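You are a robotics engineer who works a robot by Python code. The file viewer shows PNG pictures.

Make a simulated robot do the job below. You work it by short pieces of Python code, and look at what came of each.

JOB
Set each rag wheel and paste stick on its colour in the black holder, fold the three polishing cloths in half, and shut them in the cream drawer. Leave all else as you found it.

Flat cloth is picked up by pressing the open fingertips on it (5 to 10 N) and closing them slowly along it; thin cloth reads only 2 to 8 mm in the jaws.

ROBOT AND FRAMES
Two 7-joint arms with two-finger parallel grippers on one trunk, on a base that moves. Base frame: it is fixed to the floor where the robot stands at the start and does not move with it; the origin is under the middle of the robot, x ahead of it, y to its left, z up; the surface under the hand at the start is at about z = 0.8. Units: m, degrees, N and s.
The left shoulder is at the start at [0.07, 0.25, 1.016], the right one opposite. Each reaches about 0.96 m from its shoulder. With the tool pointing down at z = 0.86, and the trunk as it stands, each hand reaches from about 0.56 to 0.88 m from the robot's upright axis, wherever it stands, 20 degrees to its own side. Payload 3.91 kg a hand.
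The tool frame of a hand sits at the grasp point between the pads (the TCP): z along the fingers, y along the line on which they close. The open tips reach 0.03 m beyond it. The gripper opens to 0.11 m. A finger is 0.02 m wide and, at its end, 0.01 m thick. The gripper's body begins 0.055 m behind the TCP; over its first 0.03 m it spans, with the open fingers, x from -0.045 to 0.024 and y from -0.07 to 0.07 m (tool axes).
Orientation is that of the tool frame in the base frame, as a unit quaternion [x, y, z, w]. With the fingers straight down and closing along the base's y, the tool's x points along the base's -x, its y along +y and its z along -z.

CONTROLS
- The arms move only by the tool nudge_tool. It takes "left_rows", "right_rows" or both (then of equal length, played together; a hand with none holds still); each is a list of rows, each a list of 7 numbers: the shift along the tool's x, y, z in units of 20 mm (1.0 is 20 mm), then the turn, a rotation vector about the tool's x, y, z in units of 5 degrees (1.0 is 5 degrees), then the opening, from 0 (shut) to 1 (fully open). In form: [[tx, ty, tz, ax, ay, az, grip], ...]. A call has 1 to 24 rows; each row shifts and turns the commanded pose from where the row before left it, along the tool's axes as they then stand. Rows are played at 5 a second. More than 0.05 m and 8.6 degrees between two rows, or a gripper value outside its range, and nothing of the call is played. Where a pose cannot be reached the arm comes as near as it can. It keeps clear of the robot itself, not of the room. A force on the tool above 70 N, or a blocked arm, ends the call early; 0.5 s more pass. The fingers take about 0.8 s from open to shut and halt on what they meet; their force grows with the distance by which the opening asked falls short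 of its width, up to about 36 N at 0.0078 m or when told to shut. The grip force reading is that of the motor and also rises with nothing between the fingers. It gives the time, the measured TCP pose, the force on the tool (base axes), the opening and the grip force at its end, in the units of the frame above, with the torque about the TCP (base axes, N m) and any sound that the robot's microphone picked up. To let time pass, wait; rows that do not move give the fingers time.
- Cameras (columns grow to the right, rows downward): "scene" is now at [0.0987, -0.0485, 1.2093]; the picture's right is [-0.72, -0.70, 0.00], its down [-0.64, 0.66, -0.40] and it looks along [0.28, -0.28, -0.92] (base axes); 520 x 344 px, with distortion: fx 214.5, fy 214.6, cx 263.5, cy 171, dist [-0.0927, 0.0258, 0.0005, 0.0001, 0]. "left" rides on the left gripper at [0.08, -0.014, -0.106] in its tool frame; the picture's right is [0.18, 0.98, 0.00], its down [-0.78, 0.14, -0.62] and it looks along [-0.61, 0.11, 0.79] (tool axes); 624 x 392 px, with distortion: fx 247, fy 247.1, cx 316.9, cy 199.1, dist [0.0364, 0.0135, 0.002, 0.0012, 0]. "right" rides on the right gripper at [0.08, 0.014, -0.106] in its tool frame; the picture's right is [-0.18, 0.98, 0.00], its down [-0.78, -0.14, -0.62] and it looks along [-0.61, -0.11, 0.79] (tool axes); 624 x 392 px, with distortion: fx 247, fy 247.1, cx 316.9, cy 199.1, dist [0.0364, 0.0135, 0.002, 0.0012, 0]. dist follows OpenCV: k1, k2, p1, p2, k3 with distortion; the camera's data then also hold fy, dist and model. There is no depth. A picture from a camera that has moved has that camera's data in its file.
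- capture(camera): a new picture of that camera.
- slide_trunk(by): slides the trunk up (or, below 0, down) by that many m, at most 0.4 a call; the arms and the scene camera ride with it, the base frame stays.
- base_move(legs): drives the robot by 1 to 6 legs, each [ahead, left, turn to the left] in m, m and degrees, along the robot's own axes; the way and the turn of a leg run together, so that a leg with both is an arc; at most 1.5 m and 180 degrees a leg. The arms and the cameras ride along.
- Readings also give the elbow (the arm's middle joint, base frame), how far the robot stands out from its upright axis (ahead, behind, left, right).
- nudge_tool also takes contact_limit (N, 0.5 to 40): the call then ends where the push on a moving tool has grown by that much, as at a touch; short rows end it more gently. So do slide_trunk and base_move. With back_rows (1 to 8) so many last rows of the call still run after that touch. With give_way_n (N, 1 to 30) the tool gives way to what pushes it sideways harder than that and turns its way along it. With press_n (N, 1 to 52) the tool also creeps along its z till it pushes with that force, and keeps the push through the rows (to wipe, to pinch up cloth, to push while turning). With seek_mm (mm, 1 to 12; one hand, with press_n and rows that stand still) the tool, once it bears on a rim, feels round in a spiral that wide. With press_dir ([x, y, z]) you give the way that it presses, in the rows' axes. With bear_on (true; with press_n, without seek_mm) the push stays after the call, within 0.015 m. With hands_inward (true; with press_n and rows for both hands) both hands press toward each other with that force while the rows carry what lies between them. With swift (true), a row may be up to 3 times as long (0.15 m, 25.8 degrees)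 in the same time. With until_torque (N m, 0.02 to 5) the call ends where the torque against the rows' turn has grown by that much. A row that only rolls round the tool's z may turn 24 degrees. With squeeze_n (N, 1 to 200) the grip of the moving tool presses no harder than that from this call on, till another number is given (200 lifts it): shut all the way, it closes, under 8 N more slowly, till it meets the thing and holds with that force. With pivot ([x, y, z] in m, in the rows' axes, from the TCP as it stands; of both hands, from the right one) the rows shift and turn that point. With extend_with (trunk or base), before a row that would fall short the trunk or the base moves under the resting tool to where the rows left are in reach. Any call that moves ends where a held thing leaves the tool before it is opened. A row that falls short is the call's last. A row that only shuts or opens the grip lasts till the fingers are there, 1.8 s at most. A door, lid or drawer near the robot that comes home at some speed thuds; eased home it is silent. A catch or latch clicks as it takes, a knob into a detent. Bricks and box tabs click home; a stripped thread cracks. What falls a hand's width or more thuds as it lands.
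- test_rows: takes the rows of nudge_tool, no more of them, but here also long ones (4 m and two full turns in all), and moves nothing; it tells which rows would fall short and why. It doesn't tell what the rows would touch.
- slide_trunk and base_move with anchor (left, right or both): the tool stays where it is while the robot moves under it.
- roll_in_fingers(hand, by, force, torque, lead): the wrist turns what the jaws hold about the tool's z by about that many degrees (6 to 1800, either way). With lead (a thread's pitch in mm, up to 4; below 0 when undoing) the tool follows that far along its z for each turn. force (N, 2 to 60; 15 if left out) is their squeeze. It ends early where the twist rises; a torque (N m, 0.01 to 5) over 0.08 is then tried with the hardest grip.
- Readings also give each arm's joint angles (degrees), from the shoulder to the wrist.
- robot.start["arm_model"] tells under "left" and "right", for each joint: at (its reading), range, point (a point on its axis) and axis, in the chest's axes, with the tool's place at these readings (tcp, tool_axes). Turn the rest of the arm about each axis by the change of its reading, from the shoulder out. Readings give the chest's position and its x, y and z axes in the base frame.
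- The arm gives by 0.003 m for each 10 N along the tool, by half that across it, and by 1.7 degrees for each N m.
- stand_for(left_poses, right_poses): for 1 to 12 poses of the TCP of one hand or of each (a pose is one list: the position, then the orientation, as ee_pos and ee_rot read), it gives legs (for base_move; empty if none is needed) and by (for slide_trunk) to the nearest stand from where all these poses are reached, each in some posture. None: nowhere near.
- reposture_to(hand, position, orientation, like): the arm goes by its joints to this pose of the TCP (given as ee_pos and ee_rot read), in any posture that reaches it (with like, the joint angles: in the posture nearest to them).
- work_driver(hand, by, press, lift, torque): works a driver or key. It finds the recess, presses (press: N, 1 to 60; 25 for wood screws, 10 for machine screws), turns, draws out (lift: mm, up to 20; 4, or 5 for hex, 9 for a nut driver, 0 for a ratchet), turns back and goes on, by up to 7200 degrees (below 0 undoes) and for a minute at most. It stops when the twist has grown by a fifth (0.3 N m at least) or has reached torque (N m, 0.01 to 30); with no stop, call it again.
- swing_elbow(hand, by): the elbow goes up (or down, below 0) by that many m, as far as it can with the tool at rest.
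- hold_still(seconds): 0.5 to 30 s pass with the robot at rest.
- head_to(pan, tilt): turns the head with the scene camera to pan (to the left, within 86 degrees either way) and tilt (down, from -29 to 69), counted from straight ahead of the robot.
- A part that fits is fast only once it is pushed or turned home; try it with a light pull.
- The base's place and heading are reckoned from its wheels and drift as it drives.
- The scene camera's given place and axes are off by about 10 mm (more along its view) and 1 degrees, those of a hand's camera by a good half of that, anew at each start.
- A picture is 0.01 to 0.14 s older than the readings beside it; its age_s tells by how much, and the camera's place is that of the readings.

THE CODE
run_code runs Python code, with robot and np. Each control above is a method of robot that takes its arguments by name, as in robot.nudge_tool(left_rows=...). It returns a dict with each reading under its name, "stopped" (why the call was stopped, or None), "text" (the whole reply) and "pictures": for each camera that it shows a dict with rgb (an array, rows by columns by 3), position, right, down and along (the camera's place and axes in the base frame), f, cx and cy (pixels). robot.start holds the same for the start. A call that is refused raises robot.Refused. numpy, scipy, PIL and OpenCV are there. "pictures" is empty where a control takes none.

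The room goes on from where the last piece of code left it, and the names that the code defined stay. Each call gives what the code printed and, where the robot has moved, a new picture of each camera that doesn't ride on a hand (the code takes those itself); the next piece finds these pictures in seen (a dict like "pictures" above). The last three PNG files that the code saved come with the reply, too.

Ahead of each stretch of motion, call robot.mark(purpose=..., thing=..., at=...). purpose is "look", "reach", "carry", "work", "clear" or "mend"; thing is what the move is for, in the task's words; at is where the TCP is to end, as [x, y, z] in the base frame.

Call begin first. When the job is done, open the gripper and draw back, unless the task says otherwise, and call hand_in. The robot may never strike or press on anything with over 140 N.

Request:
begin()

```text
The code runs in /workdir/runs/start0.
t: 0.0
left_ee_pos: [0.4975, -0.0556, 0.8932]
left_ee_rot: [0.0, 1.0, -0.003, -0.001]
left_force: [0.0, 0.0, 0.0]
left_wrist_torque: [0.0, 0.0, 0.0]
left_grip_width: 0.11
left_finger_force: 0.1
left_joint angles: [93.5, 12.0, -83.7, 100.0, 94.5, -96.0, 88.3]
left_elbow: [0.4641, 0.314, 1.0431]
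right_ee_pos: [0.3181, -0.4514, 0.9295]
right_ee_rot: [-0.003, 1.0, -0.004, -0.002]
right_force: [0.0, 0.0, 0.0]
right_wrist_torque: [0.0, 0.0, 0.0]
right_grip_width: 0.11
right_finger_force: 0.1
right_joint angles: [32.9, 118.7, -27.1, 135.0, -67.1, 79.8, -152.0]
right_elbow: [-0.015, -0.6049, 1.1801]
trunk travel left (down, up): [-0.451, 0.489]
robot x, y, heading: [0.001, -0.0008, 0.1]
stands out: [0.54, 0.29, 0.37, 0.69]
chest position: [0.0028, -0.0017, 1.0159]
chest axes: [[1.0, 0.0001, -0.0028], [0.0, 1.0, 0.0017], [0.0028, -0.0017, 1.0]]
head pan, tilt: [-45.7, 66.4]
at 0 s; pictures: scene
```

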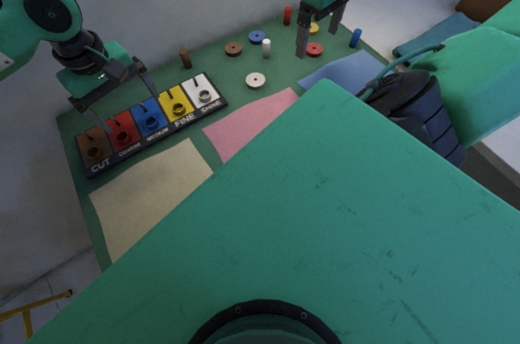

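```python
import numpy as np, cv2, json
from PIL import Image
print(robot.start.keys())
for k,v in robot.start.items():
    if k not in('pictures',): print(k, v)
def save(p,name,scale=2):
    im=Image.fromarray(p['rgb']); im=im.resize((im.width*scale,im.height*scale),Image.LANCZOS); im.save(name)
for c in ['scene','left','right']:
    r=robot.capture(camera=c)
    p=r['pictures'][c]
    print({k:v for k,v in p.items() if k!='rgb'})
    save(p,c+'.png')
```

```text
dict_keys(['stopped', 'text', 't', 'left_ee_pos', 'left_ee_rot', 'left_force', 'left_wrist_torque', 'left_grip_width', 'left_finger_force', 'left_joint angles', 'left_elbow', 'right_ee_pos', 'right_ee_rot', 'right_force', 'right_wrist_torque', 'right_grip_width', 'right_finger_force', 'right_joint angles', 'right_elbow', 'trunk travel left (down, up)', 'robot x, y, heading', 'stands out', 'chest position', 'chest axes', 'head pan, tilt', 'pictures', 'arm_model'])
stopped None
text t: 0.0
left_ee_pos: [0.4975, -0.0556, 0.8932]
left_ee_rot: [0.0, 1.0, -0.003, -0.001]
left_force: [0.0, 0.0, 0.0]
left_wrist_torque: [0.0, 0.0, 0.0]
left_grip_width: 0.11
left_finger_force: 0.1
left_joint angles: [93.5, 12.0, -83.7, 100.0, 94.5, -96.0, 88.3]
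left_elbow: [0.4641, 0.314, 1.0431]
right_ee_pos: [0.3181, -0.4514, 0.9295]
right_ee_rot: [-0.003, 1.0, -0.004, -0.002]
right_force: [0.0, 0.0, 0.0]
right_wrist_torque: [0.0, 0.0, 0.0]
right_grip_width: 0.11
right_finger_force: 0.1
right_joint angles: [32.9, 118.7, -27.1, 135.0, -67.1, 79.8, -152.0]
right_elbow: [-0.015, -0.6049, 1.1801]
trunk travel left (down, up): [-0.451, 0.489]
robot x, y, heading: [0.001, -0.0008, 0.1]
stands out: [0.54, 0.29, 0.37, 0.69]
chest position: [0.0028, -0.0017, 1.0159]
chest axes: [[1.0, 0.0001, -0.0028], [0.0, 1.0, 0.0017], [0.0028, -0.0017, 1.0]]
head pan, tilt: [-45.7, 66.4]
t 0.0
left_ee_pos [0.4975, -0.0556, 0.8932]
left_ee_rot [0.0, 1.0, -0.003, -0.001]
left_force [0.0, 0.0, 0.0]
left_wrist_torque [0.0, 0.0, 0.0]
left_grip_width 0.11
left_finger_force 0.1
left_joint angles [93.5, 12.0, -83.7, 100.0, 94.5, -96.0, 88.3]
left_elbow [0.4641, 0.314, 1.0431]
right_ee_pos [0.3181, -0.4514, 0.9295]
right_ee_rot [-0.003, 1.0, -0.004, -0.002]
right_force [0.0, 0.0, 0.0]
right_wrist_torque [0.0, 0.0, 0.0]
right_grip_width 0.11
right_finger_force 0.1
right_joint angles [32.9, 118.7, -27.1, 135.0, -67.1, 79.8, -152.0]
right_elbow [-0.015, -0.6049, 1.1801]
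trunk travel left (down, up) [-0.451, 0.489]
robot x, y, heading [0.001, -0.0008, 0.1]
stands out [0.54, 0.29, 0.37, 0.69]
chest position [0.0028, -0.0017, 1.0159]
chest axes [[1.0, 0.0001, -0.0028], [0.0, 1.0, 0.0017], [0.0028, -0.0017, 1.0]]
head pan, tilt [-45.7, 66.4]
arm_model {'left': {'at': [93.48, 12.05, -83.67, 99.97, 94.53, -95.96, 88.34], 'range': [[-66.0, 170.0], [-23.0, 147.0], [-147.0, 147.0], [2.0, 144.0], [-164.0, 164.0], [-115.0, 115.0], [-172.0, 172.0]], 'point': [[0.0672, 0.1761, 0.0002], [0.0672, 0.2517, 0.0001], [0.1843, 0.2768, 0.0075], [0.4616, 0.3158, 0.0273], [0.4848, 0.199, 0.0422], [0.4919, -0.0509, 0.0705], [0.4921, -0.0514, 0.0155]], 'axis': [[0.0, -1.0, 0.0017], [-0.0635, 0.0017, 0.998], [-0.976, -0.2089, -0.0617], [0.0861, -0.1095, -0.9902], [-0.0281, 0.9933, -0.1123], [-0.9996, -0.0287, -0.0039], [-0.0042, 0.0084, 1.0]], 'slides': [False, False, False, False, False, False, False], 'tcp': [0.4927, -0.0525, -0.1195], 'tool_axes': [[-1.0, 0.0002, -0.0042], [0.0003, 1.0, -0.0084], [0.0042, -0.0084, -1.0]]}, 'right': {'at': [32.88, 118.67, -27.09, 134.99, -67.08, 79.83, -151.96], 'range': [[-66.0, 170.0], [-23.0, 147.0], [-147.0, 147.0], [2.0, 144.0], [-164.0, 164.0], [-115.0, 115.0], [-172.0, 172.0]], 'point': [[0.0672, -0.1727, 0.0008], [0.0672, -0.2483, 0.0009], [0.0358, -0.3535, 0.0494], [-0.0182, -0.6033, 0.1655], [0.0944, -0.5637, 0.1521], [0.3125, -0.4466, 0.1071], [0.3126, -0.4471, 0.0521]], 'axis': [[0.0, -1.0, 0.0017], [-0.8383, -0.0009, -0.5451], [-0.2616, -0.8767, 0.4038], [-0.044, 0.4287, 0.9024], [0.8668, 0.4654, -0.1789], [-0.4746, 0.8802, -0.0097], [0.0025, -0.0096, -1.0]], 'slides': [False, False, False, False, False, False, False], 'tcp': [0.313, -0.4484, -0.0829], 'tool_axes': [[-1.0, -0.0052, -0.0025], [-0.0051, 0.9999, -0.0096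], [0.0025, -0.0096, -1.0]]}}
{'position': array([ 0.0987, -0.0485,  1.2093]), 'right': array([-0.7156, -0.6985,  0.0008]), 'down': array([-0.6413,  0.6566, -0.3969]), 'along': array([ 0.2767, -0.2845, -0.9179]), 'f': 214.5, 'cx': 263.5, 'cy': 171.0, 'fy': 214.6, 'dist': array([-0.0927,  0.0258,  0.0005,  0.0001,  0.    ]), 'model': 'radial', 'age_s': 0.036}
{'position': array([ 0.4181, -0.069 ,  0.9993]), 'right': array([-0.178 ,  0.984 , -0.0057]), 'down': array([0.7766, 0.1441, 0.6133]), 'along': array([ 0.6043,  0.1048, -0.7899]), 'f': 247.0, 'cx': 316.9, 'cy': 199.1, 'fy': 247.1, 'dist': array([0.0364, 0.0135, 0.002 , 0.0012, 0.    ]), 'model': 'radial', 'age_s': 0.03}
{'position': array([ 0.2384, -0.4373,  1.036 ]), 'right': array([ 0.173 ,  0.9849, -0.0074]), 'down': array([ 0.7783, -0.1321,  0.6139]), 'along': array([ 0.6036, -0.1121, -0.7894]), 'f': 247.0, 'cx': 316.9, 'cy': 199.1, 'fy': 247.1, 'dist': array([0.0364, 0.0135, 0.002 , 0.0012, 0.    ]), 'model': 'radial', 'age_s': 0.034}
at 0 s; pictures: scene.png, left.png, right.png
```

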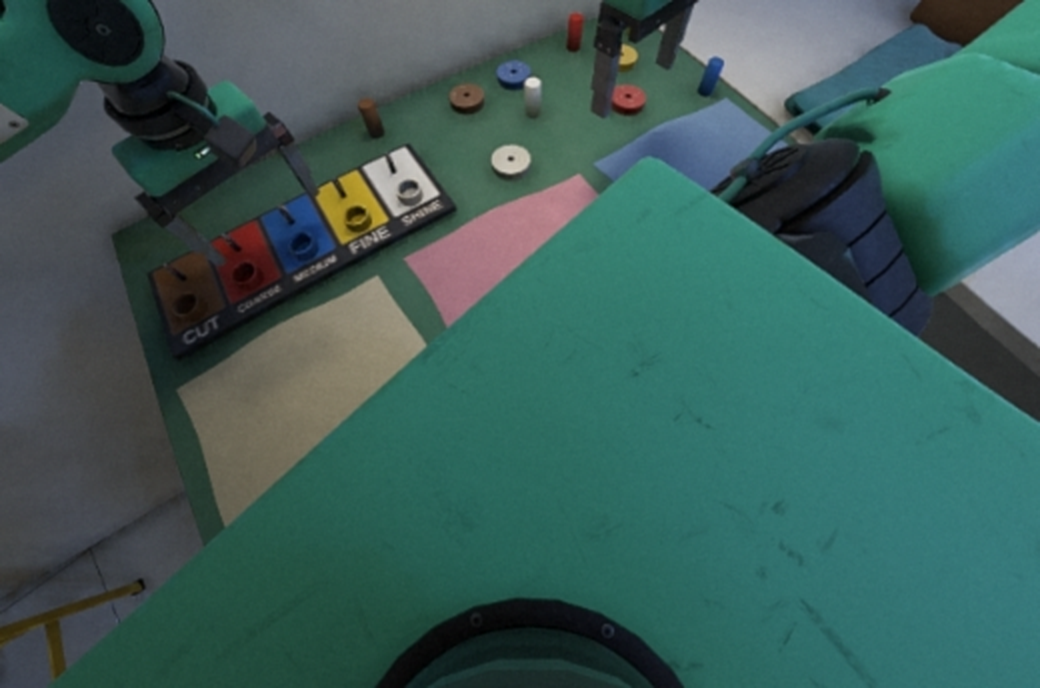

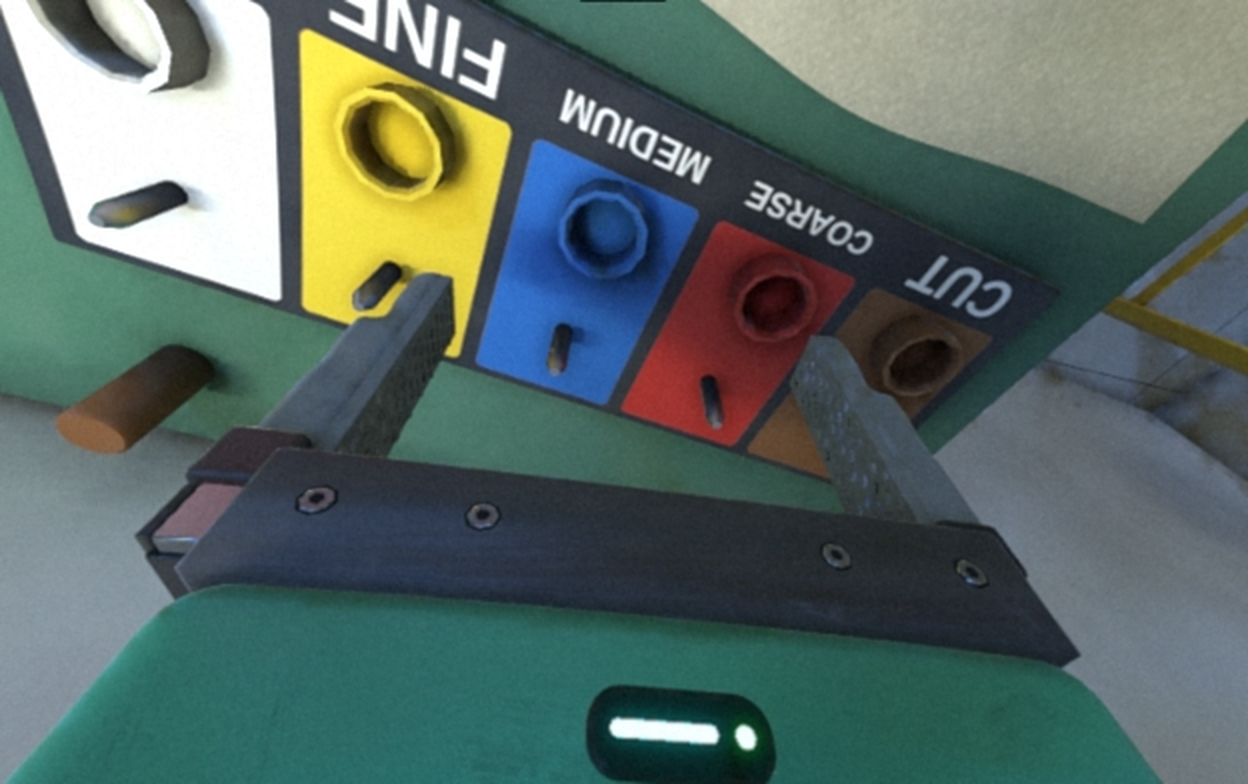

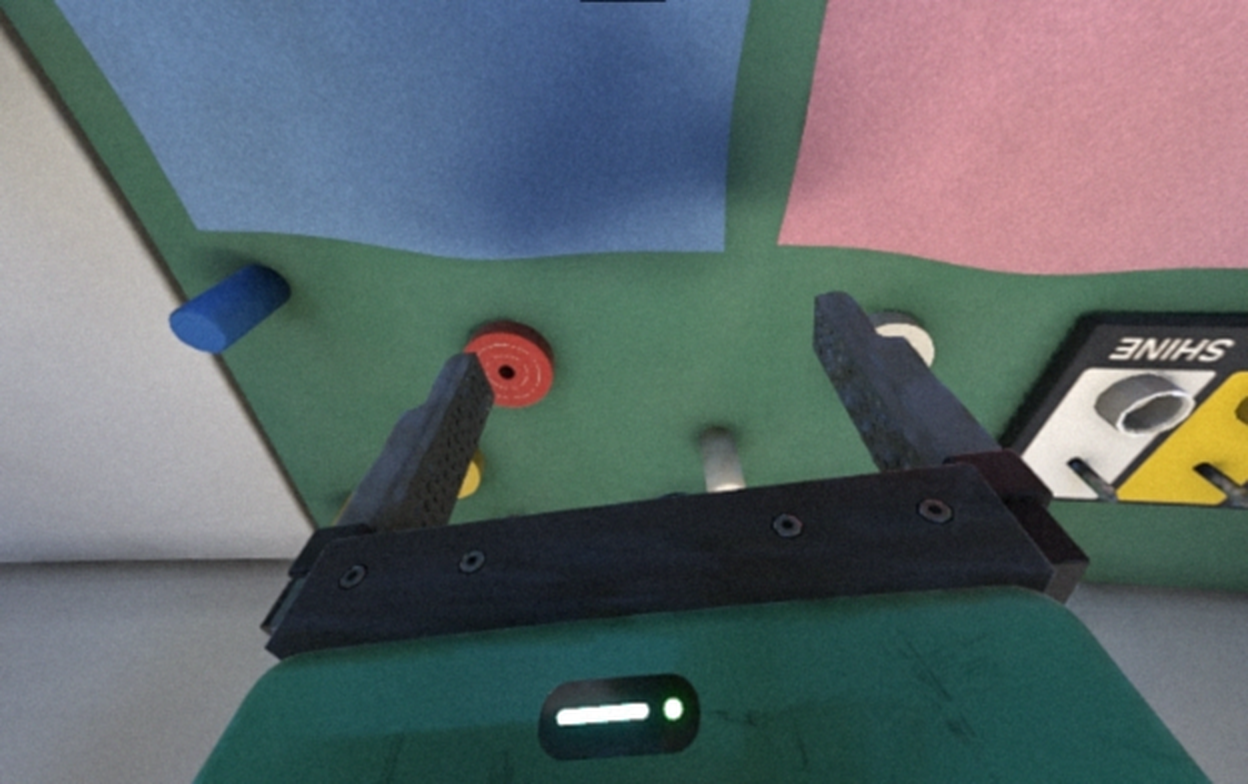

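```python
from scipy.spatial.transform import Rotation as Rot
def K_of(p): return np.array([[p['f'],0,p['cx']],[0,p.get('fy',p['f']),p['cy']],[0,0,1.]])
def Rc(p):
    M=np.stack([p['right'],p['down'],p['along']],1).astype(float)
    U,_,Vt=np.linalg.svd(M); return U@Vt
def ray(p,u,v):
    x=cv2.undistortPointsIter(np.array([[[u,v]]],float),K_of(p),np.array(p['dist'],float),None,None,(cv2.TERM_CRITERIA_COUNT|cv2.TERM_CRITERIA_EPS,100,1e-10))[0,0]
    d=Rc(p)@np.array([x[0],x[1],1.]); return d/np.linalg.norm(d)
def onz(p,u,v,z):
    d=ray(p,u,v); o=np.array(p['position'],float); return o+d*(z-o[2])/d[2]
def proj(p,X):
    X=np.atleast_2d(np.array(X,float)); Y=(X-np.array(p['position']))@Rc(p)
    uv,_=cv2.projectPoints(Y,np.zeros(3),np.zeros(3),K_of(p),np.array(p['dist'],float)); return uv[:,0]
def tri(obs):
    A=np.zeros((3,3));b=np.zeros(3)
    for p,u,v in obs:
        d=ray(p,u,v);M=np.eye(3)-np.outer(d,d);A+=M;b+=M@np.array(p['position'])
    X=np.linalg.solve(A,b)
    return X,[np.round(proj(p,X)[0]-[u,v],1) for p,u,v in obs]
def ortho(p,z,x0,x1,y0,y1,res=0.001):
    # up = +x, left = +y
    xs=np.arange(x1,x0,-res); ys=np.arange(y1,y0,-res)
    XX,YY=np.meshgrid(xs,ys,indexing='ij')
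    P=np.stack([XX.ravel(),YY.ravel(),np.full(XX.size,z)],1)
    Y=(P-np.array(p['position']))@Rc(p)
    x=Y[:,0]/Y[:,2]; y=Y[:,1]/Y[:,2]; r2=x*x+y*y
    k1,k2,p1,p2,k3=p['dist']
    f=1+k1*r2+k2*r2**2+k3*r2**3
    xd=x*f+2*p1*x*y+p2*(r2+2*x*x); yd=y*f+p1*(r2+2*y*y)+2*p2*x*y
    u=xd*p['f']+p['cx']; v=yd*p.get('fy',p['f'])+p['cy']
    bad=(Y[:,2]<=0.01)|(r2>4); u[bad]=-10; v[bad]=-10
    im=cv2.remap(np.ascontiguousarray(p['rgb']),u.reshape(XX.shape).astype(np.float32),v.reshape(XX.shape).astype(np.float32),cv2.INTER_CUBIC)
    return im
def grid(im,x0,x1,y0,y1,res=0.001,step=0.05):
    im=im.copy()
    for x in np.arange(np.ceil(x0/step)*step,x1,step):
        r=int(round((x1-x)/res)); cv2.line(im,(0,r),(8,r),(255,255,0),1); cv2.putText(im,'%.2f'%x,(10,r+4),0,0.4,(255,255,0),1)
        for y in np.arange(np.ceil(y0/step)*step,y1,step):
            c=int(round((y1-y)/res)); cv2.drawMarker(im,(c,r),(0,255,255),cv2.MARKER_CROSS,5,1)
    for y in np.arange(np.ceil(y0/step)*step,y1,step):
        c=int(round((y1-y)/res)); cv2.putText(im,'%.2f'%y,(c-16,12),0,0.4,(255,255,0),1)
    return im
def cap(c): return robot.capture(camera=c)['pictures'][c]
S0=cap('scene');L0=cap('left');R0=cap('right')
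box=(0.0,0.7,-0.8,0.25)
for n,p in(('scene',S0),('left',L0),('right',R0)):
    Image.fromarray(grid(ortho(p,0.8,*box),*box)).save(n+'.png')
print(tri([(S0,627/2,96/2),(R0,507/2,372/2)]))
print(tri([(S0,582/2,174/2),(R0,778/2,244/2)]))
print(tri([(S0,595/2,163/2),(R0,724/2,250/2)]))
print(tri([(S0,728/2,99/2),(R0,197/2,230/2)]))
print(tri([(S0,177/2,389/2),(L0,1144/2,223/2)]))
```

```text
(array([ 0.37682809, -0.53261507,  0.81744511]), [array([0.1, 0.1]), array([0.1, 0.3])])
(array([ 0.33358986, -0.38728196,  0.8053532 ]), [array([-0.4, -0.4]), array([-0.4, -1.6])])
(array([ 0.33258299, -0.41233164,  0.80649312]), [array([-0.2, -0.2]), array([-0.2, -0.6])])
(array([ 0.2833851 , -0.65407341,  0.80259561]), [array([-0.9, -0.1]), array([-3.2, -2.1])])
(array([0.44731744, 0.12083765, 0.80608724]), [array([-2.9, -0.4]), array([-4.6, -5.6])])
at 0 s; pictures: scene.png, left.png, right.png
```

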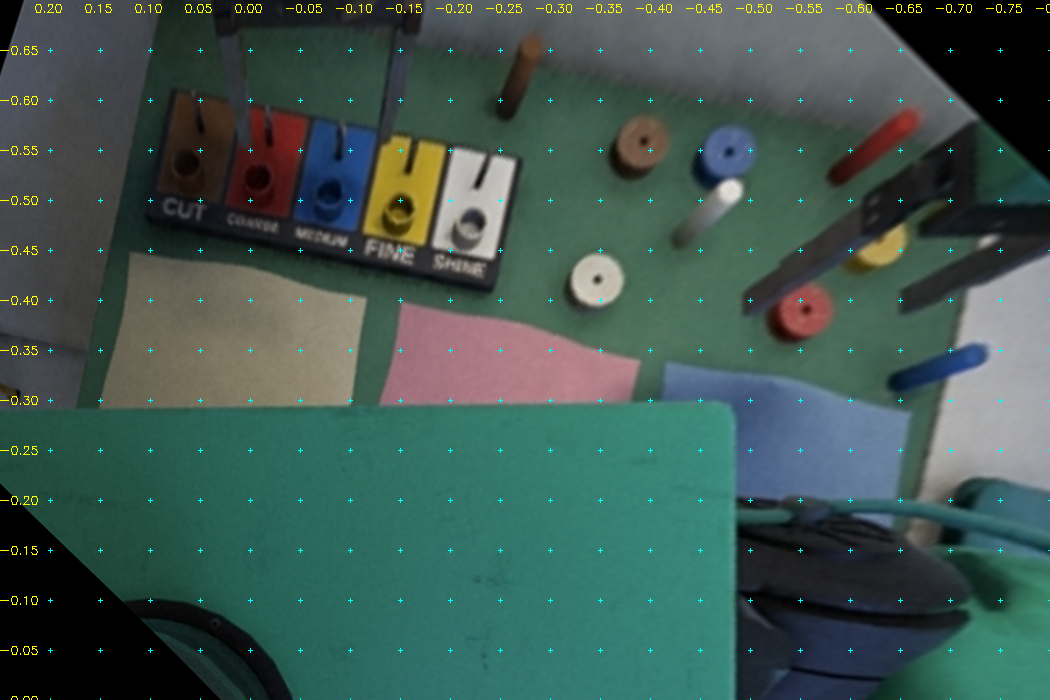

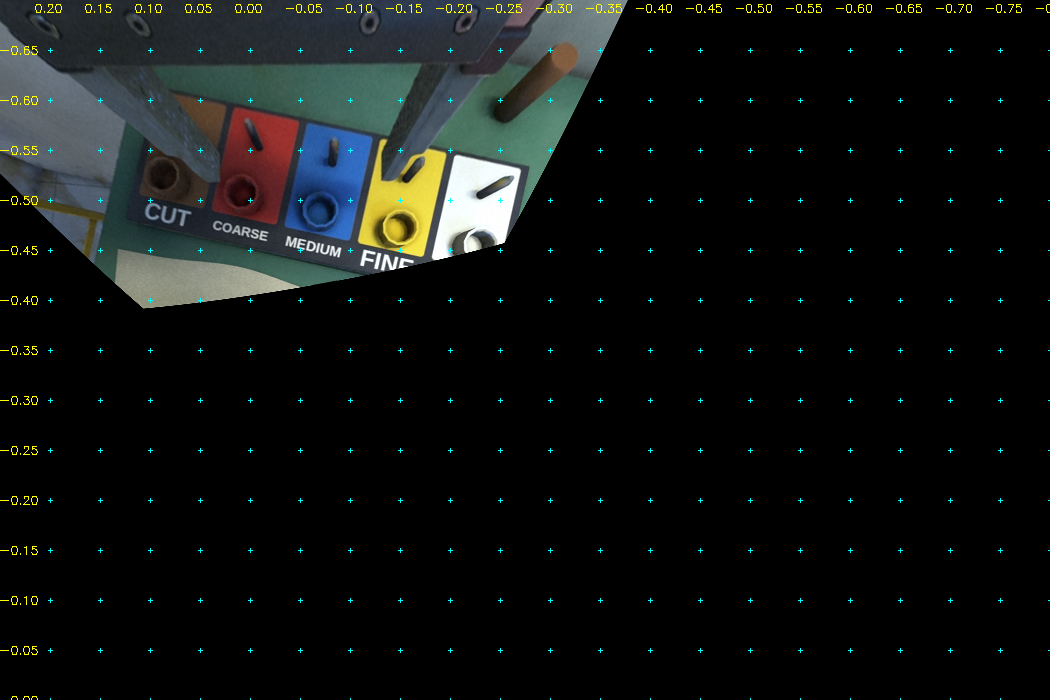

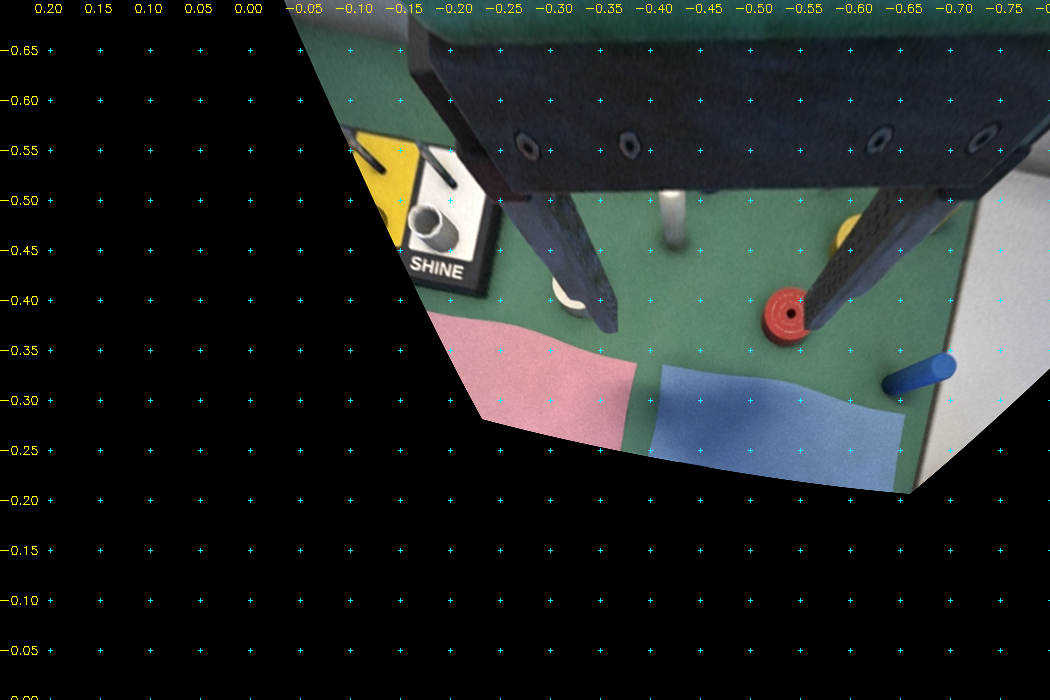

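```python
robot.mark(purpose="look",thing="cream drawer",at=[0.3181,-0.4514,0.9295])
r=robot.head_to(pan=-75,tilt=35)
print(r['text'])
S1=cap('scene'); save(S1,'scene.png')
```

```text
t: 1.4
left_ee_pos: [0.4978, -0.0559, 0.8933]
left_ee_rot: [0.0, 1.0, -0.002, -0.001]
left_force: [0.0, 0.1, 0.1]
left_wrist_torque: [-0.01, 0.0, 0.0]
left_grip_width: 0.11
left_finger_force: 0.1
left_joint angles: [93.5, 12.0, -83.7, 99.8, 94.6, -96.0, 88.3]
left_elbow: [0.465, 0.3142, 1.043]
right_ee_pos: [0.3184, -0.4515, 0.9294]
right_ee_rot: [-0.003, 1.0, -0.003, -0.002]
right_force: [-0.1, 0.1, 0.1]
right_wrist_torque: [-0.01, -0.01, 0.0]
right_grip_width: 0.11
right_finger_force: 0.1
right_joint angles: [32.8, 118.6, -27.0, 134.9, -67.0, 79.9, -152.0]
right_elbow: [-0.014, -0.606, 1.18]
trunk travel left (down, up): [-0.451, 0.489]
robot x, y, heading: [0.001, -0.0008, 0.1]
stands out: [0.54, 0.29, 0.37, 0.7]
chest position: [0.0028, -0.0018, 1.0159]
chest axes: [[1.0, 0.0001, -0.0028], [-0.0001, 1.0, 0.0017], [0.0028, -0.0017, 1.0]]
head pan, tilt: [-75.1, 35.0]
at 1 s; pictures: scene, scene.png
```

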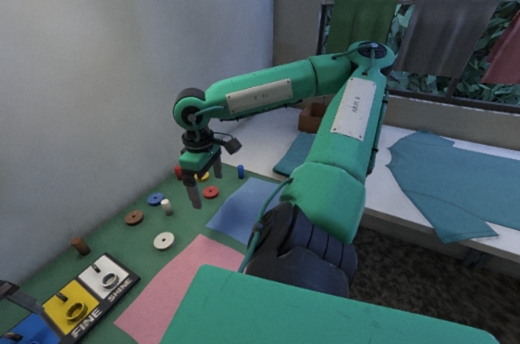

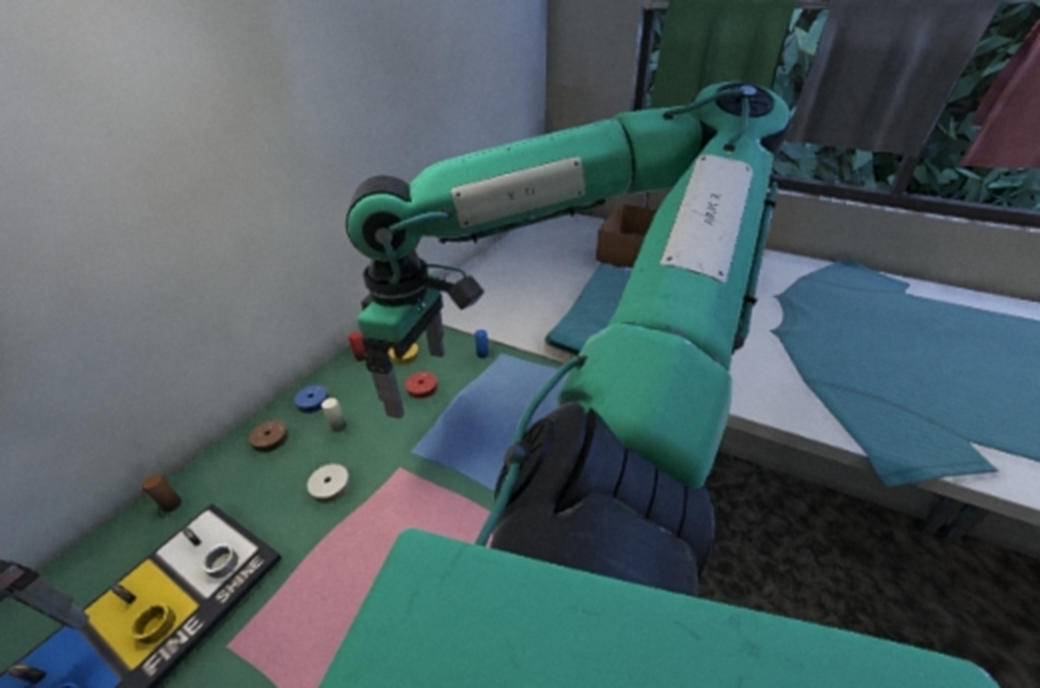

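```python
r=robot.head_to(pan=60,tilt=40)
S2=cap('scene'); save(S2,'scene.png')
```

```text
at 4 s; pictures: scene, scene.png
```

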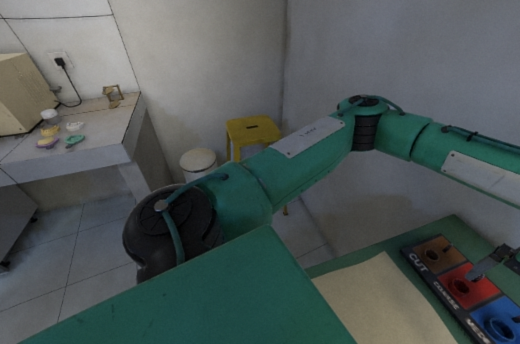

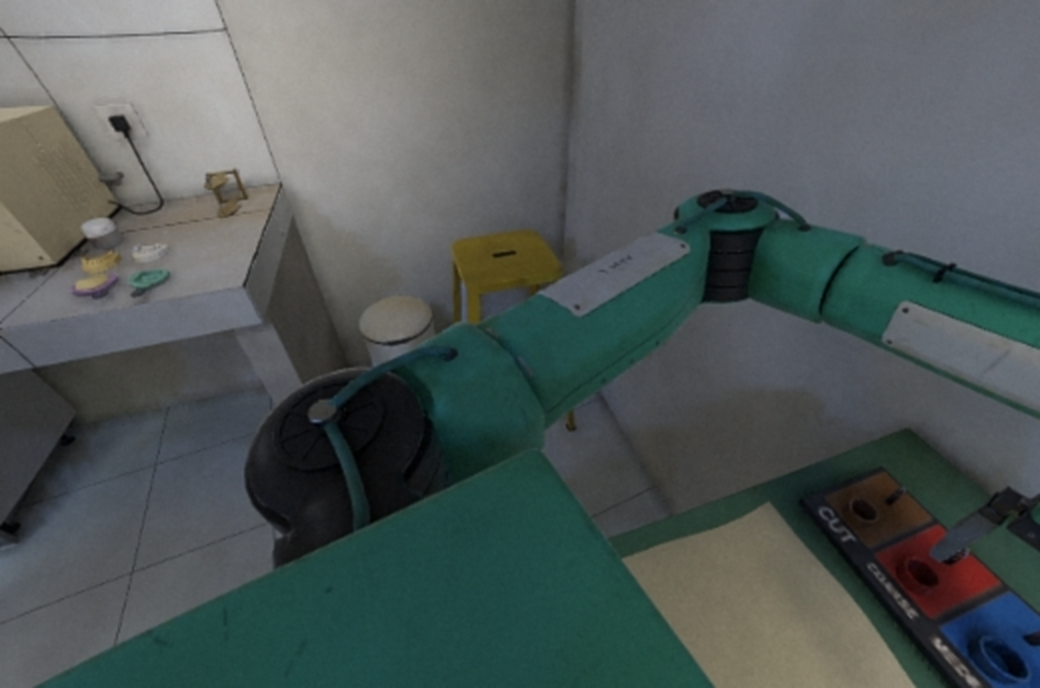

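```python
robot.mark(purpose="look",thing="rag wheels, paste sticks and black holder",at=[0.3181,-0.4514,0.9295])
r=robot.head_to(pan=-32,tilt=48)
def capn(c,n=6):
    ps=[robot.capture(camera=c) for _ in range(n)]
    p=dict(ps[-1]['pictures'][c]); p['rgb']=np.clip(np.mean([q['pictures'][c]['rgb'].astype(float) for q in ps],0)+0.5,0,255).astype(np.uint8)
    r=ps[-1]
    p['reading']={k:v for k,v in r.items() if k not in('pictures',)}
    return p
S3=capn('scene'); L0=capn('left'); R0=capn('right')
print(S3['reading'])
def crop(p,u0,v0,u1,v1,s=6,gain=1.0,ticks=10,pts=None):
    im=p['rgb'][v0:v1,u0:u1]
    im=cv2.resize(im,None,fx=s,fy=s,interpolation=cv2.INTER_CUBIC)
    if gain!=1: im=np.clip(255*(im/255.)**(1/gain),0,255).astype(np.uint8)
    im=np.ascontiguousarray(im)
    for u in range((u0//ticks+1)*ticks,u1,ticks):
        c=int((u-u0+0.5)*s); cv2.line(im,(c,0),(c,6),(255,255,0),1); 
        if (u//ticks)%(1 if s*ticks>=40 else 2)==0: cv2.putText(im,str(u),(c-12,18),0,0.38,(255,255,0),1)
    for v in range((v0//ticks+1)*ticks,v1,ticks):
        c=int((v-v0+0.5)*s); cv2.line(im,(0,c),(6,c),(255,255,0),1); cv2.putText(im,str(v),(8,c+4),0,0.38,(255,255,0),1)
    if pts is not None:
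        for u,v in pts:
            cv2.circle(im,(int((u-u0+0.5)*s*16),int((v-v0+0.5)*s*16)),24,(255,0,255),-1,cv2.LINE_AA,4)
    return im
def sv(im,name): Image.fromarray(im).save(name)
sv(crop(S3,40,80,460,280,3,1.3),'scene.png')
sv(crop(L0,0,0,320,240,4,1.2),'left.png')
sv(crop(R0,60,110,400,290,4,1.2),'right.png')
```

```text
{'stopped': None, 'text': 'taken', 'taken': ''}
at 6 s; pictures: scene, scene.png, left.png, right.png
```

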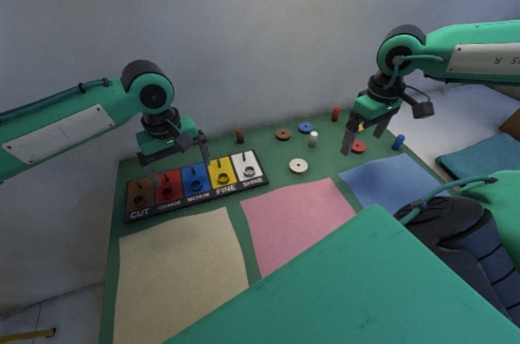

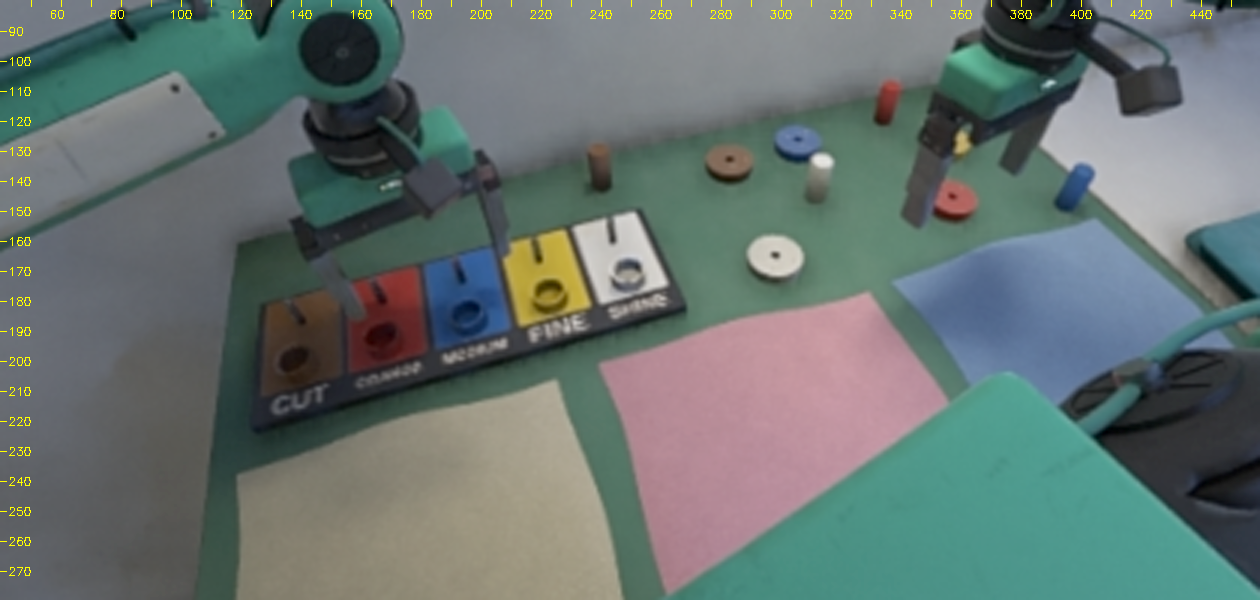

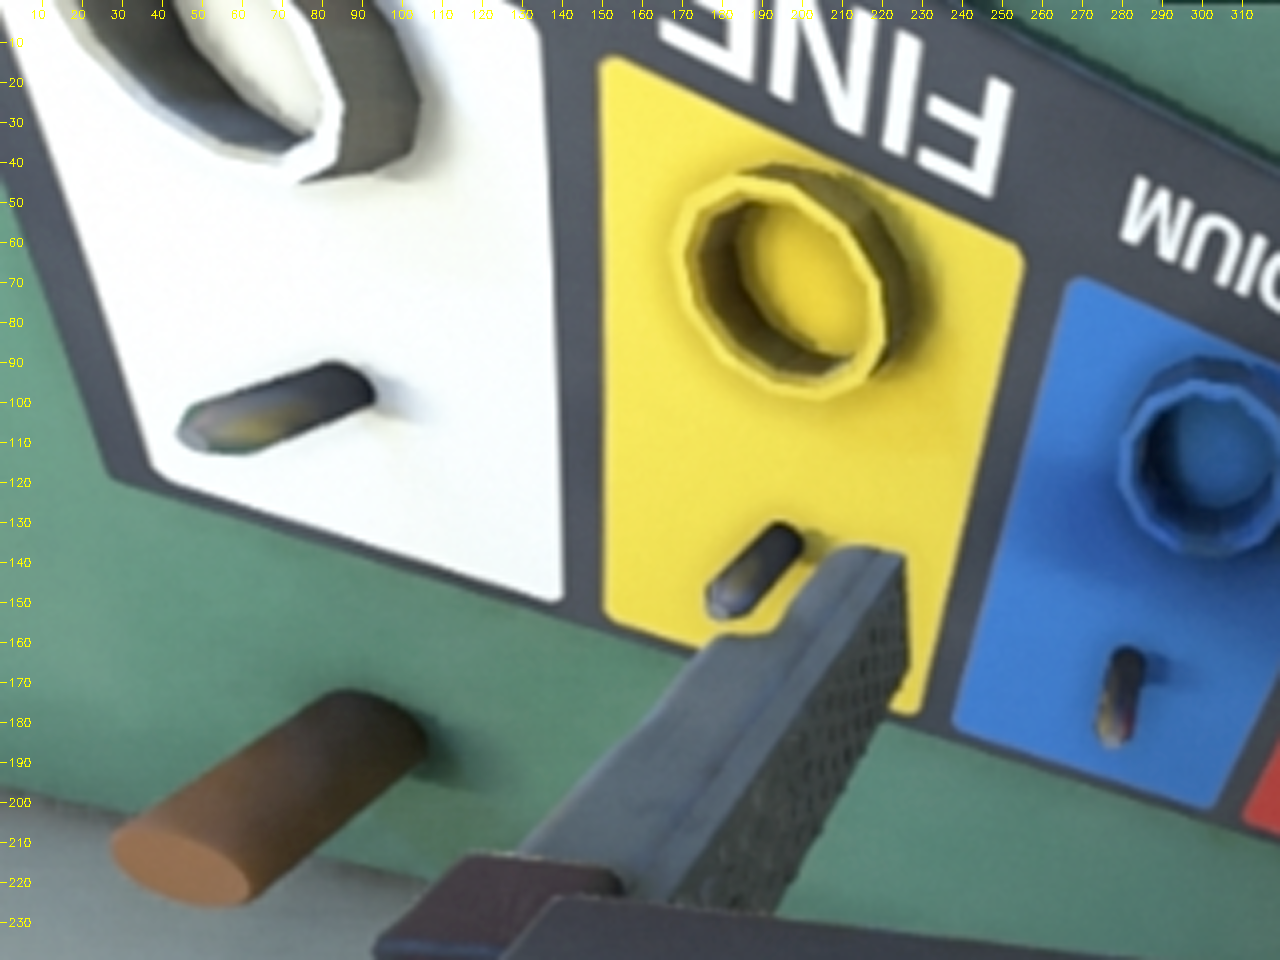

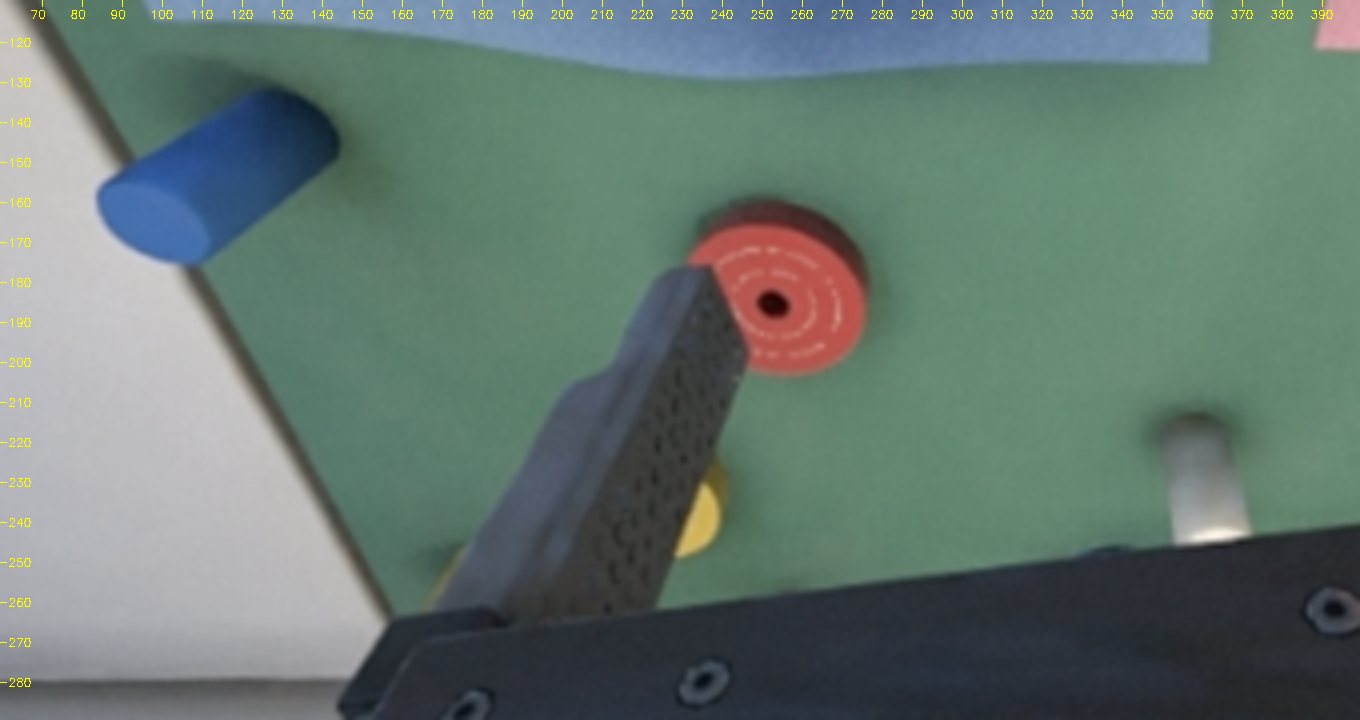

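```python
sv(crop(L0,250,60,570,260,4,1.4),'left.png')
sv(crop(R0,400,130,624,300,6,1.3),'right.png')
sv(crop(S0,160,0,380,110,6,1.3),'scene.png')
```

```text
at 6 s; pictures: left.png, right.png, scene.png
```

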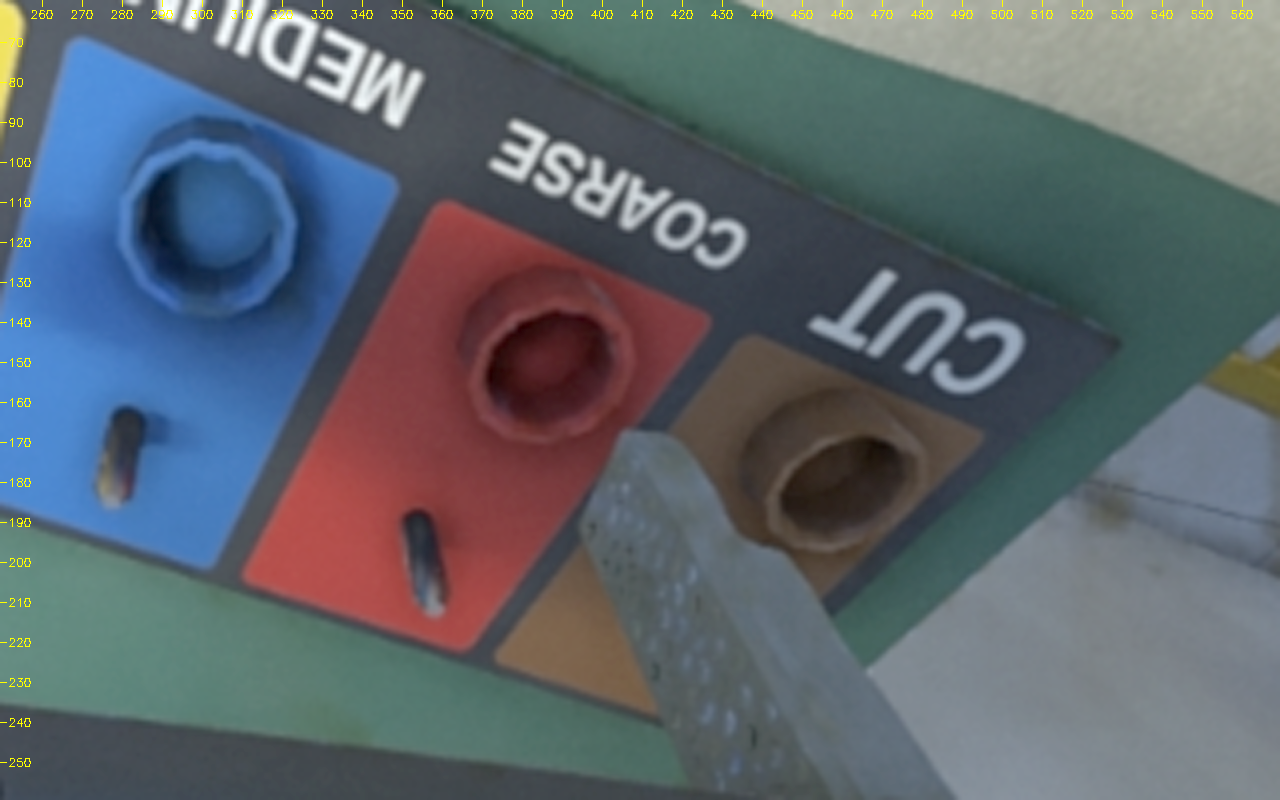

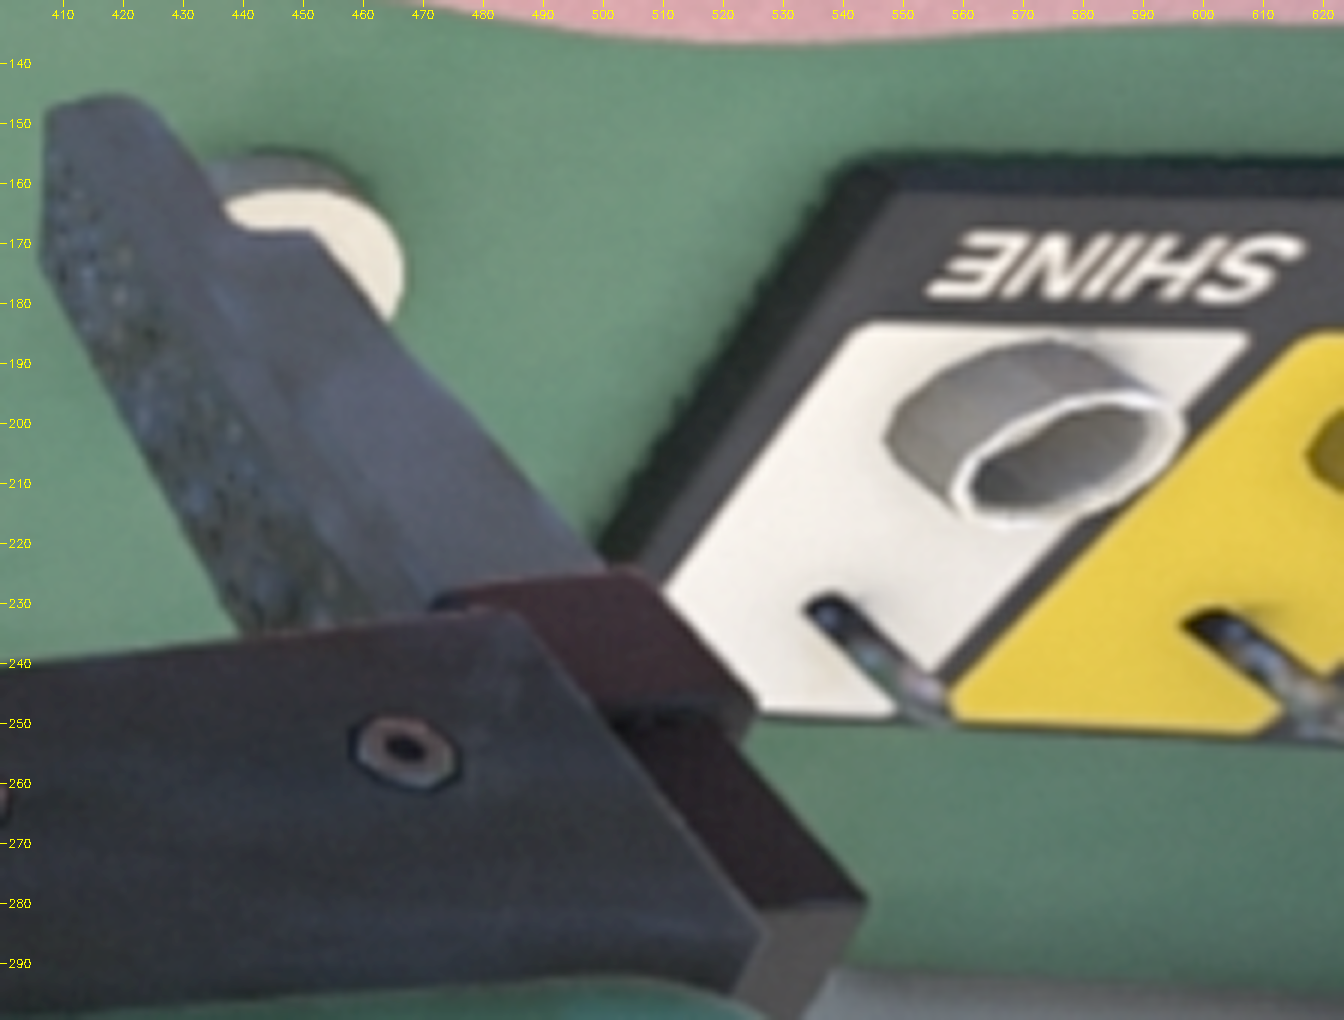

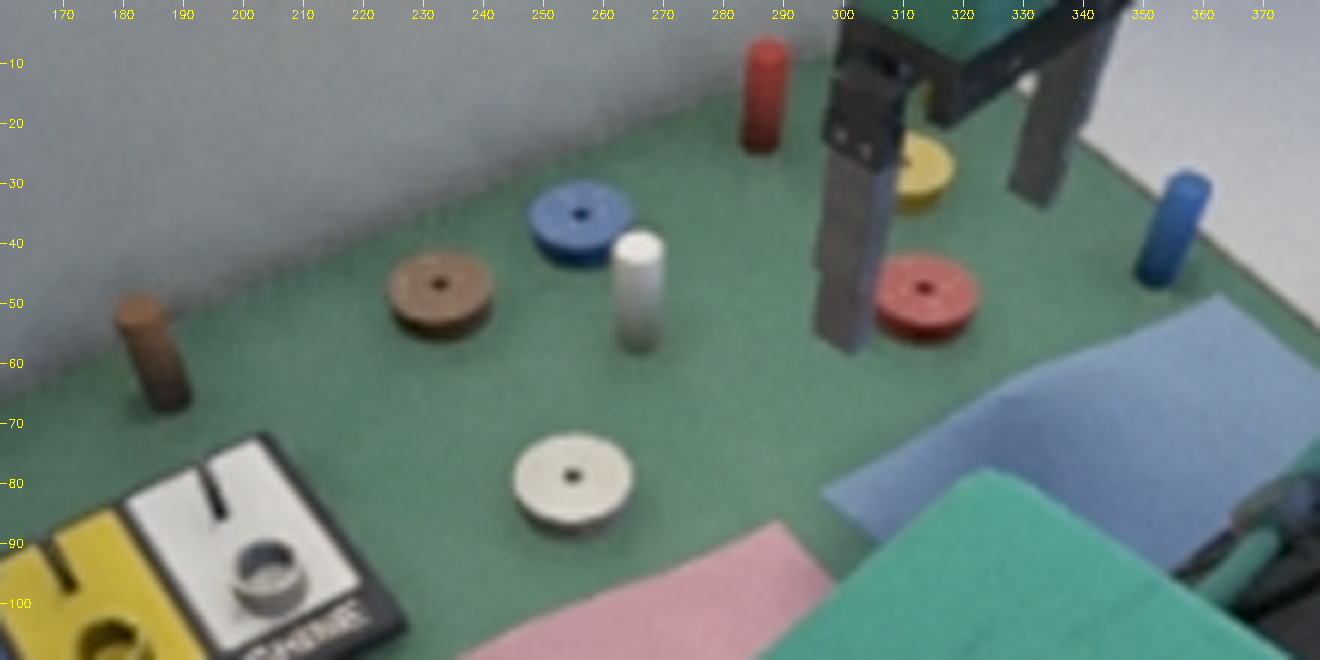

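```python
np.set_printoptions(precision=4,suppress=True,linewidth=150)
T=lambda *o: print(*tri(list(o)))
print('white peg base'); T((L0,85.5,96.5),(R0,538,231.5))
print('white peg tip'); T((L0,47,108),(R0,556,248.5))
print('yellow peg base'); T((L0,195,135),(R0,602,234))
print('white corner far-left'); T((L0,140.5,150.5),(R0,549,249))
print('yellow corner far-right'); T((L0,150.5,153.5),(R0,556,250))
print('yellow corner near-right'); T((L0,149.5,12.5),(R0,617,185))
print('brown stick top');T((L0,45.5,215),(S0,183,51.5),(S3,239.5,129.5))
print('brown stick base');T((L0,93,183),(S0,187.5,65.5),(S3,240,141))
print('blue stick top');T((R0,98,165.5),(S0,357.7,30.5),(S3,400.5,136.3))
print('blue stick base');T((R0,132,142),(S0,352.5,45),(S3,396,147.5))
print('red wheel');T((R0,252.7,185.3),(S0,313.6,47.4),(S3,357.3,145))
for n,uv in dict(brown=(232.8,46.8),blue=(256.4,35.2),white=(255,78.8),yellow=(310,26.5),red=(313.6,47.4)).items(): print(n,'wheel',onz(S0,*uv,0.817))
for n,uv in dict(brown=(187.5,65.5),white=(266,56),red=(286.3,23),blue=(352.5,45)).items(): print(n,'stick base',onz(S0,*uv,0.803))
for n,uv in dict(brown=(183,51.5),white=(266,40.5),red=(287.6,8),blue=(357.7,30.5)).items(): print(n,'stick top',onz(S0,*uv,0.858))
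# sizes
z=0.817
print('wheel dia',np.linalg.norm(onz(R0,252.7,165.5,z)-onz(R0,252.7,185.3,z))*2, 'hole',np.linalg.norm(onz(R0,248.7,185,z)-onz(R0,256.9,185.6,z)))
print('peg dia',np.linalg.norm(onz(L0,277,165,.812)-onz(L0,286,165.5,.812)))
print('cup inner',np.linalg.norm(onz(L0,283,115,.83)-onz(L0,320,117,.83)),'outer',np.linalg.norm(onz(L0,279,115,.83)-onz(L0,324,117,.83)))
print('stick dia',np.linalg.norm(onz(L0,28,211,.858)-onz(L0,63,220,.858)))
for uv in [(0,197),(60,210),(100,219)]: print('wall foot',onz(L0,*uv,.803))
for uv in [(560,292),(620,294)]: print('wall foot R',onz(R0,*uv,.803))
for uv in [(170,65),(200,49),(260,22),(290,11)]: print('wall foot S',onz(S0,*uv,.803))
```

```text
white peg base
[ 0.4986 -0.2174  0.8164] [array([ 0.2, -0.4]), array([-0.1,  0.3])]
white peg tip
[ 0.4978 -0.2182  0.8437] [array([ 0.8, -1.3]), array([-0.1,  0.8])]
yellow peg base
[ 0.5135 -0.1493  0.8155] [array([ 0.2, -0.4]), array([-0.1,  0.3])]
white corner far-left
[ 0.5354 -0.1933  0.8151] [array([ 0.3, -0.6]), array([-0. ,  0.4])]
yellow corner far-right
[ 0.5367 -0.186   0.8159] [array([ 0.1, -0.2]), array([-0. ,  0.1])]
yellow corner near-right
[ 0.4418 -0.1661  0.8128] [array([ 0.1, -0.3]), array([-0.1,  0.2])]
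brown stick top
[ 0.592  -0.2569  0.8474] [array([-1.2,  3.4]), array([-0.5, -1.2]), array([0.5, 1.9])]
brown stick base
[ 0.5912 -0.2543  0.8045] [array([-2.7,  3.9]), array([-0.5, -0.8]), array([0.4, 2. ])]
blue stick top
[ 0.3146 -0.6325  0.8571] [array([2. , 3.7]), array([-0.5, -0.9]), array([1.2, 1.7])]
blue stick base
[ 0.3094 -0.6239  0.8221] [array([0.2, 1.4]), array([-0.1, -1.4]), array([0.2, 1.6])]
red wheel
[ 0.3783 -0.5328  0.8206] [array([0.4, 3.7]), array([-0.2, -0.6]), array([0.7, 1.8])]
brown wheel [ 0.5403 -0.3793  0.817 ]
blue wheel [ 0.5299 -0.4613  0.817 ]
white wheel [ 0.4076 -0.335   0.817 ]
yellow wheel [ 0.4468 -0.6051  0.817 ]
red wheel [ 0.3789 -0.5356  0.817 ]
brown stick base [ 0.5894 -0.2541  0.803 ]
white stick base [ 0.4596 -0.4286  0.803 ]
red stick base [ 0.5229 -0.5857  0.803 ]
blue stick base [ 0.3161 -0.6468  0.803 ]
brown stick top [ 0.5729 -0.2489  0.858 ]
white stick top [ 0.4519 -0.4198  0.858 ]
red stick top [ 0.5115 -0.5709  0.858 ]
blue stick top [ 0.3109 -0.6287  0.858 ]
wheel dia 0.04940622173016951 hole 0.008713702333950656
peg dia 0.007781800786675746
cup inner 0.025396778044063262 outer 0.030882817783841273
stick dia 0.019096715105405844
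wall foot [ 0.619  -0.3349  0.803 ]
wall foot [ 0.628 -0.293  0.803]
wall foot [ 0.6349 -0.2609  0.803 ]
wall foot R [ 0.6579 -0.1312  0.803 ]
wall foot R [ 0.6688 -0.054   0.803 ]
wall foot S [ 0.6282 -0.2222  0.803 ]
wall foot S [ 0.6188 -0.3203  0.803 ]
wall foot S [ 0.585  -0.5314  0.803 ]
wall foot S [ 0.5588 -0.6449  0.803 ]
at 6 s; pictures: none, as the robot has not moved
```

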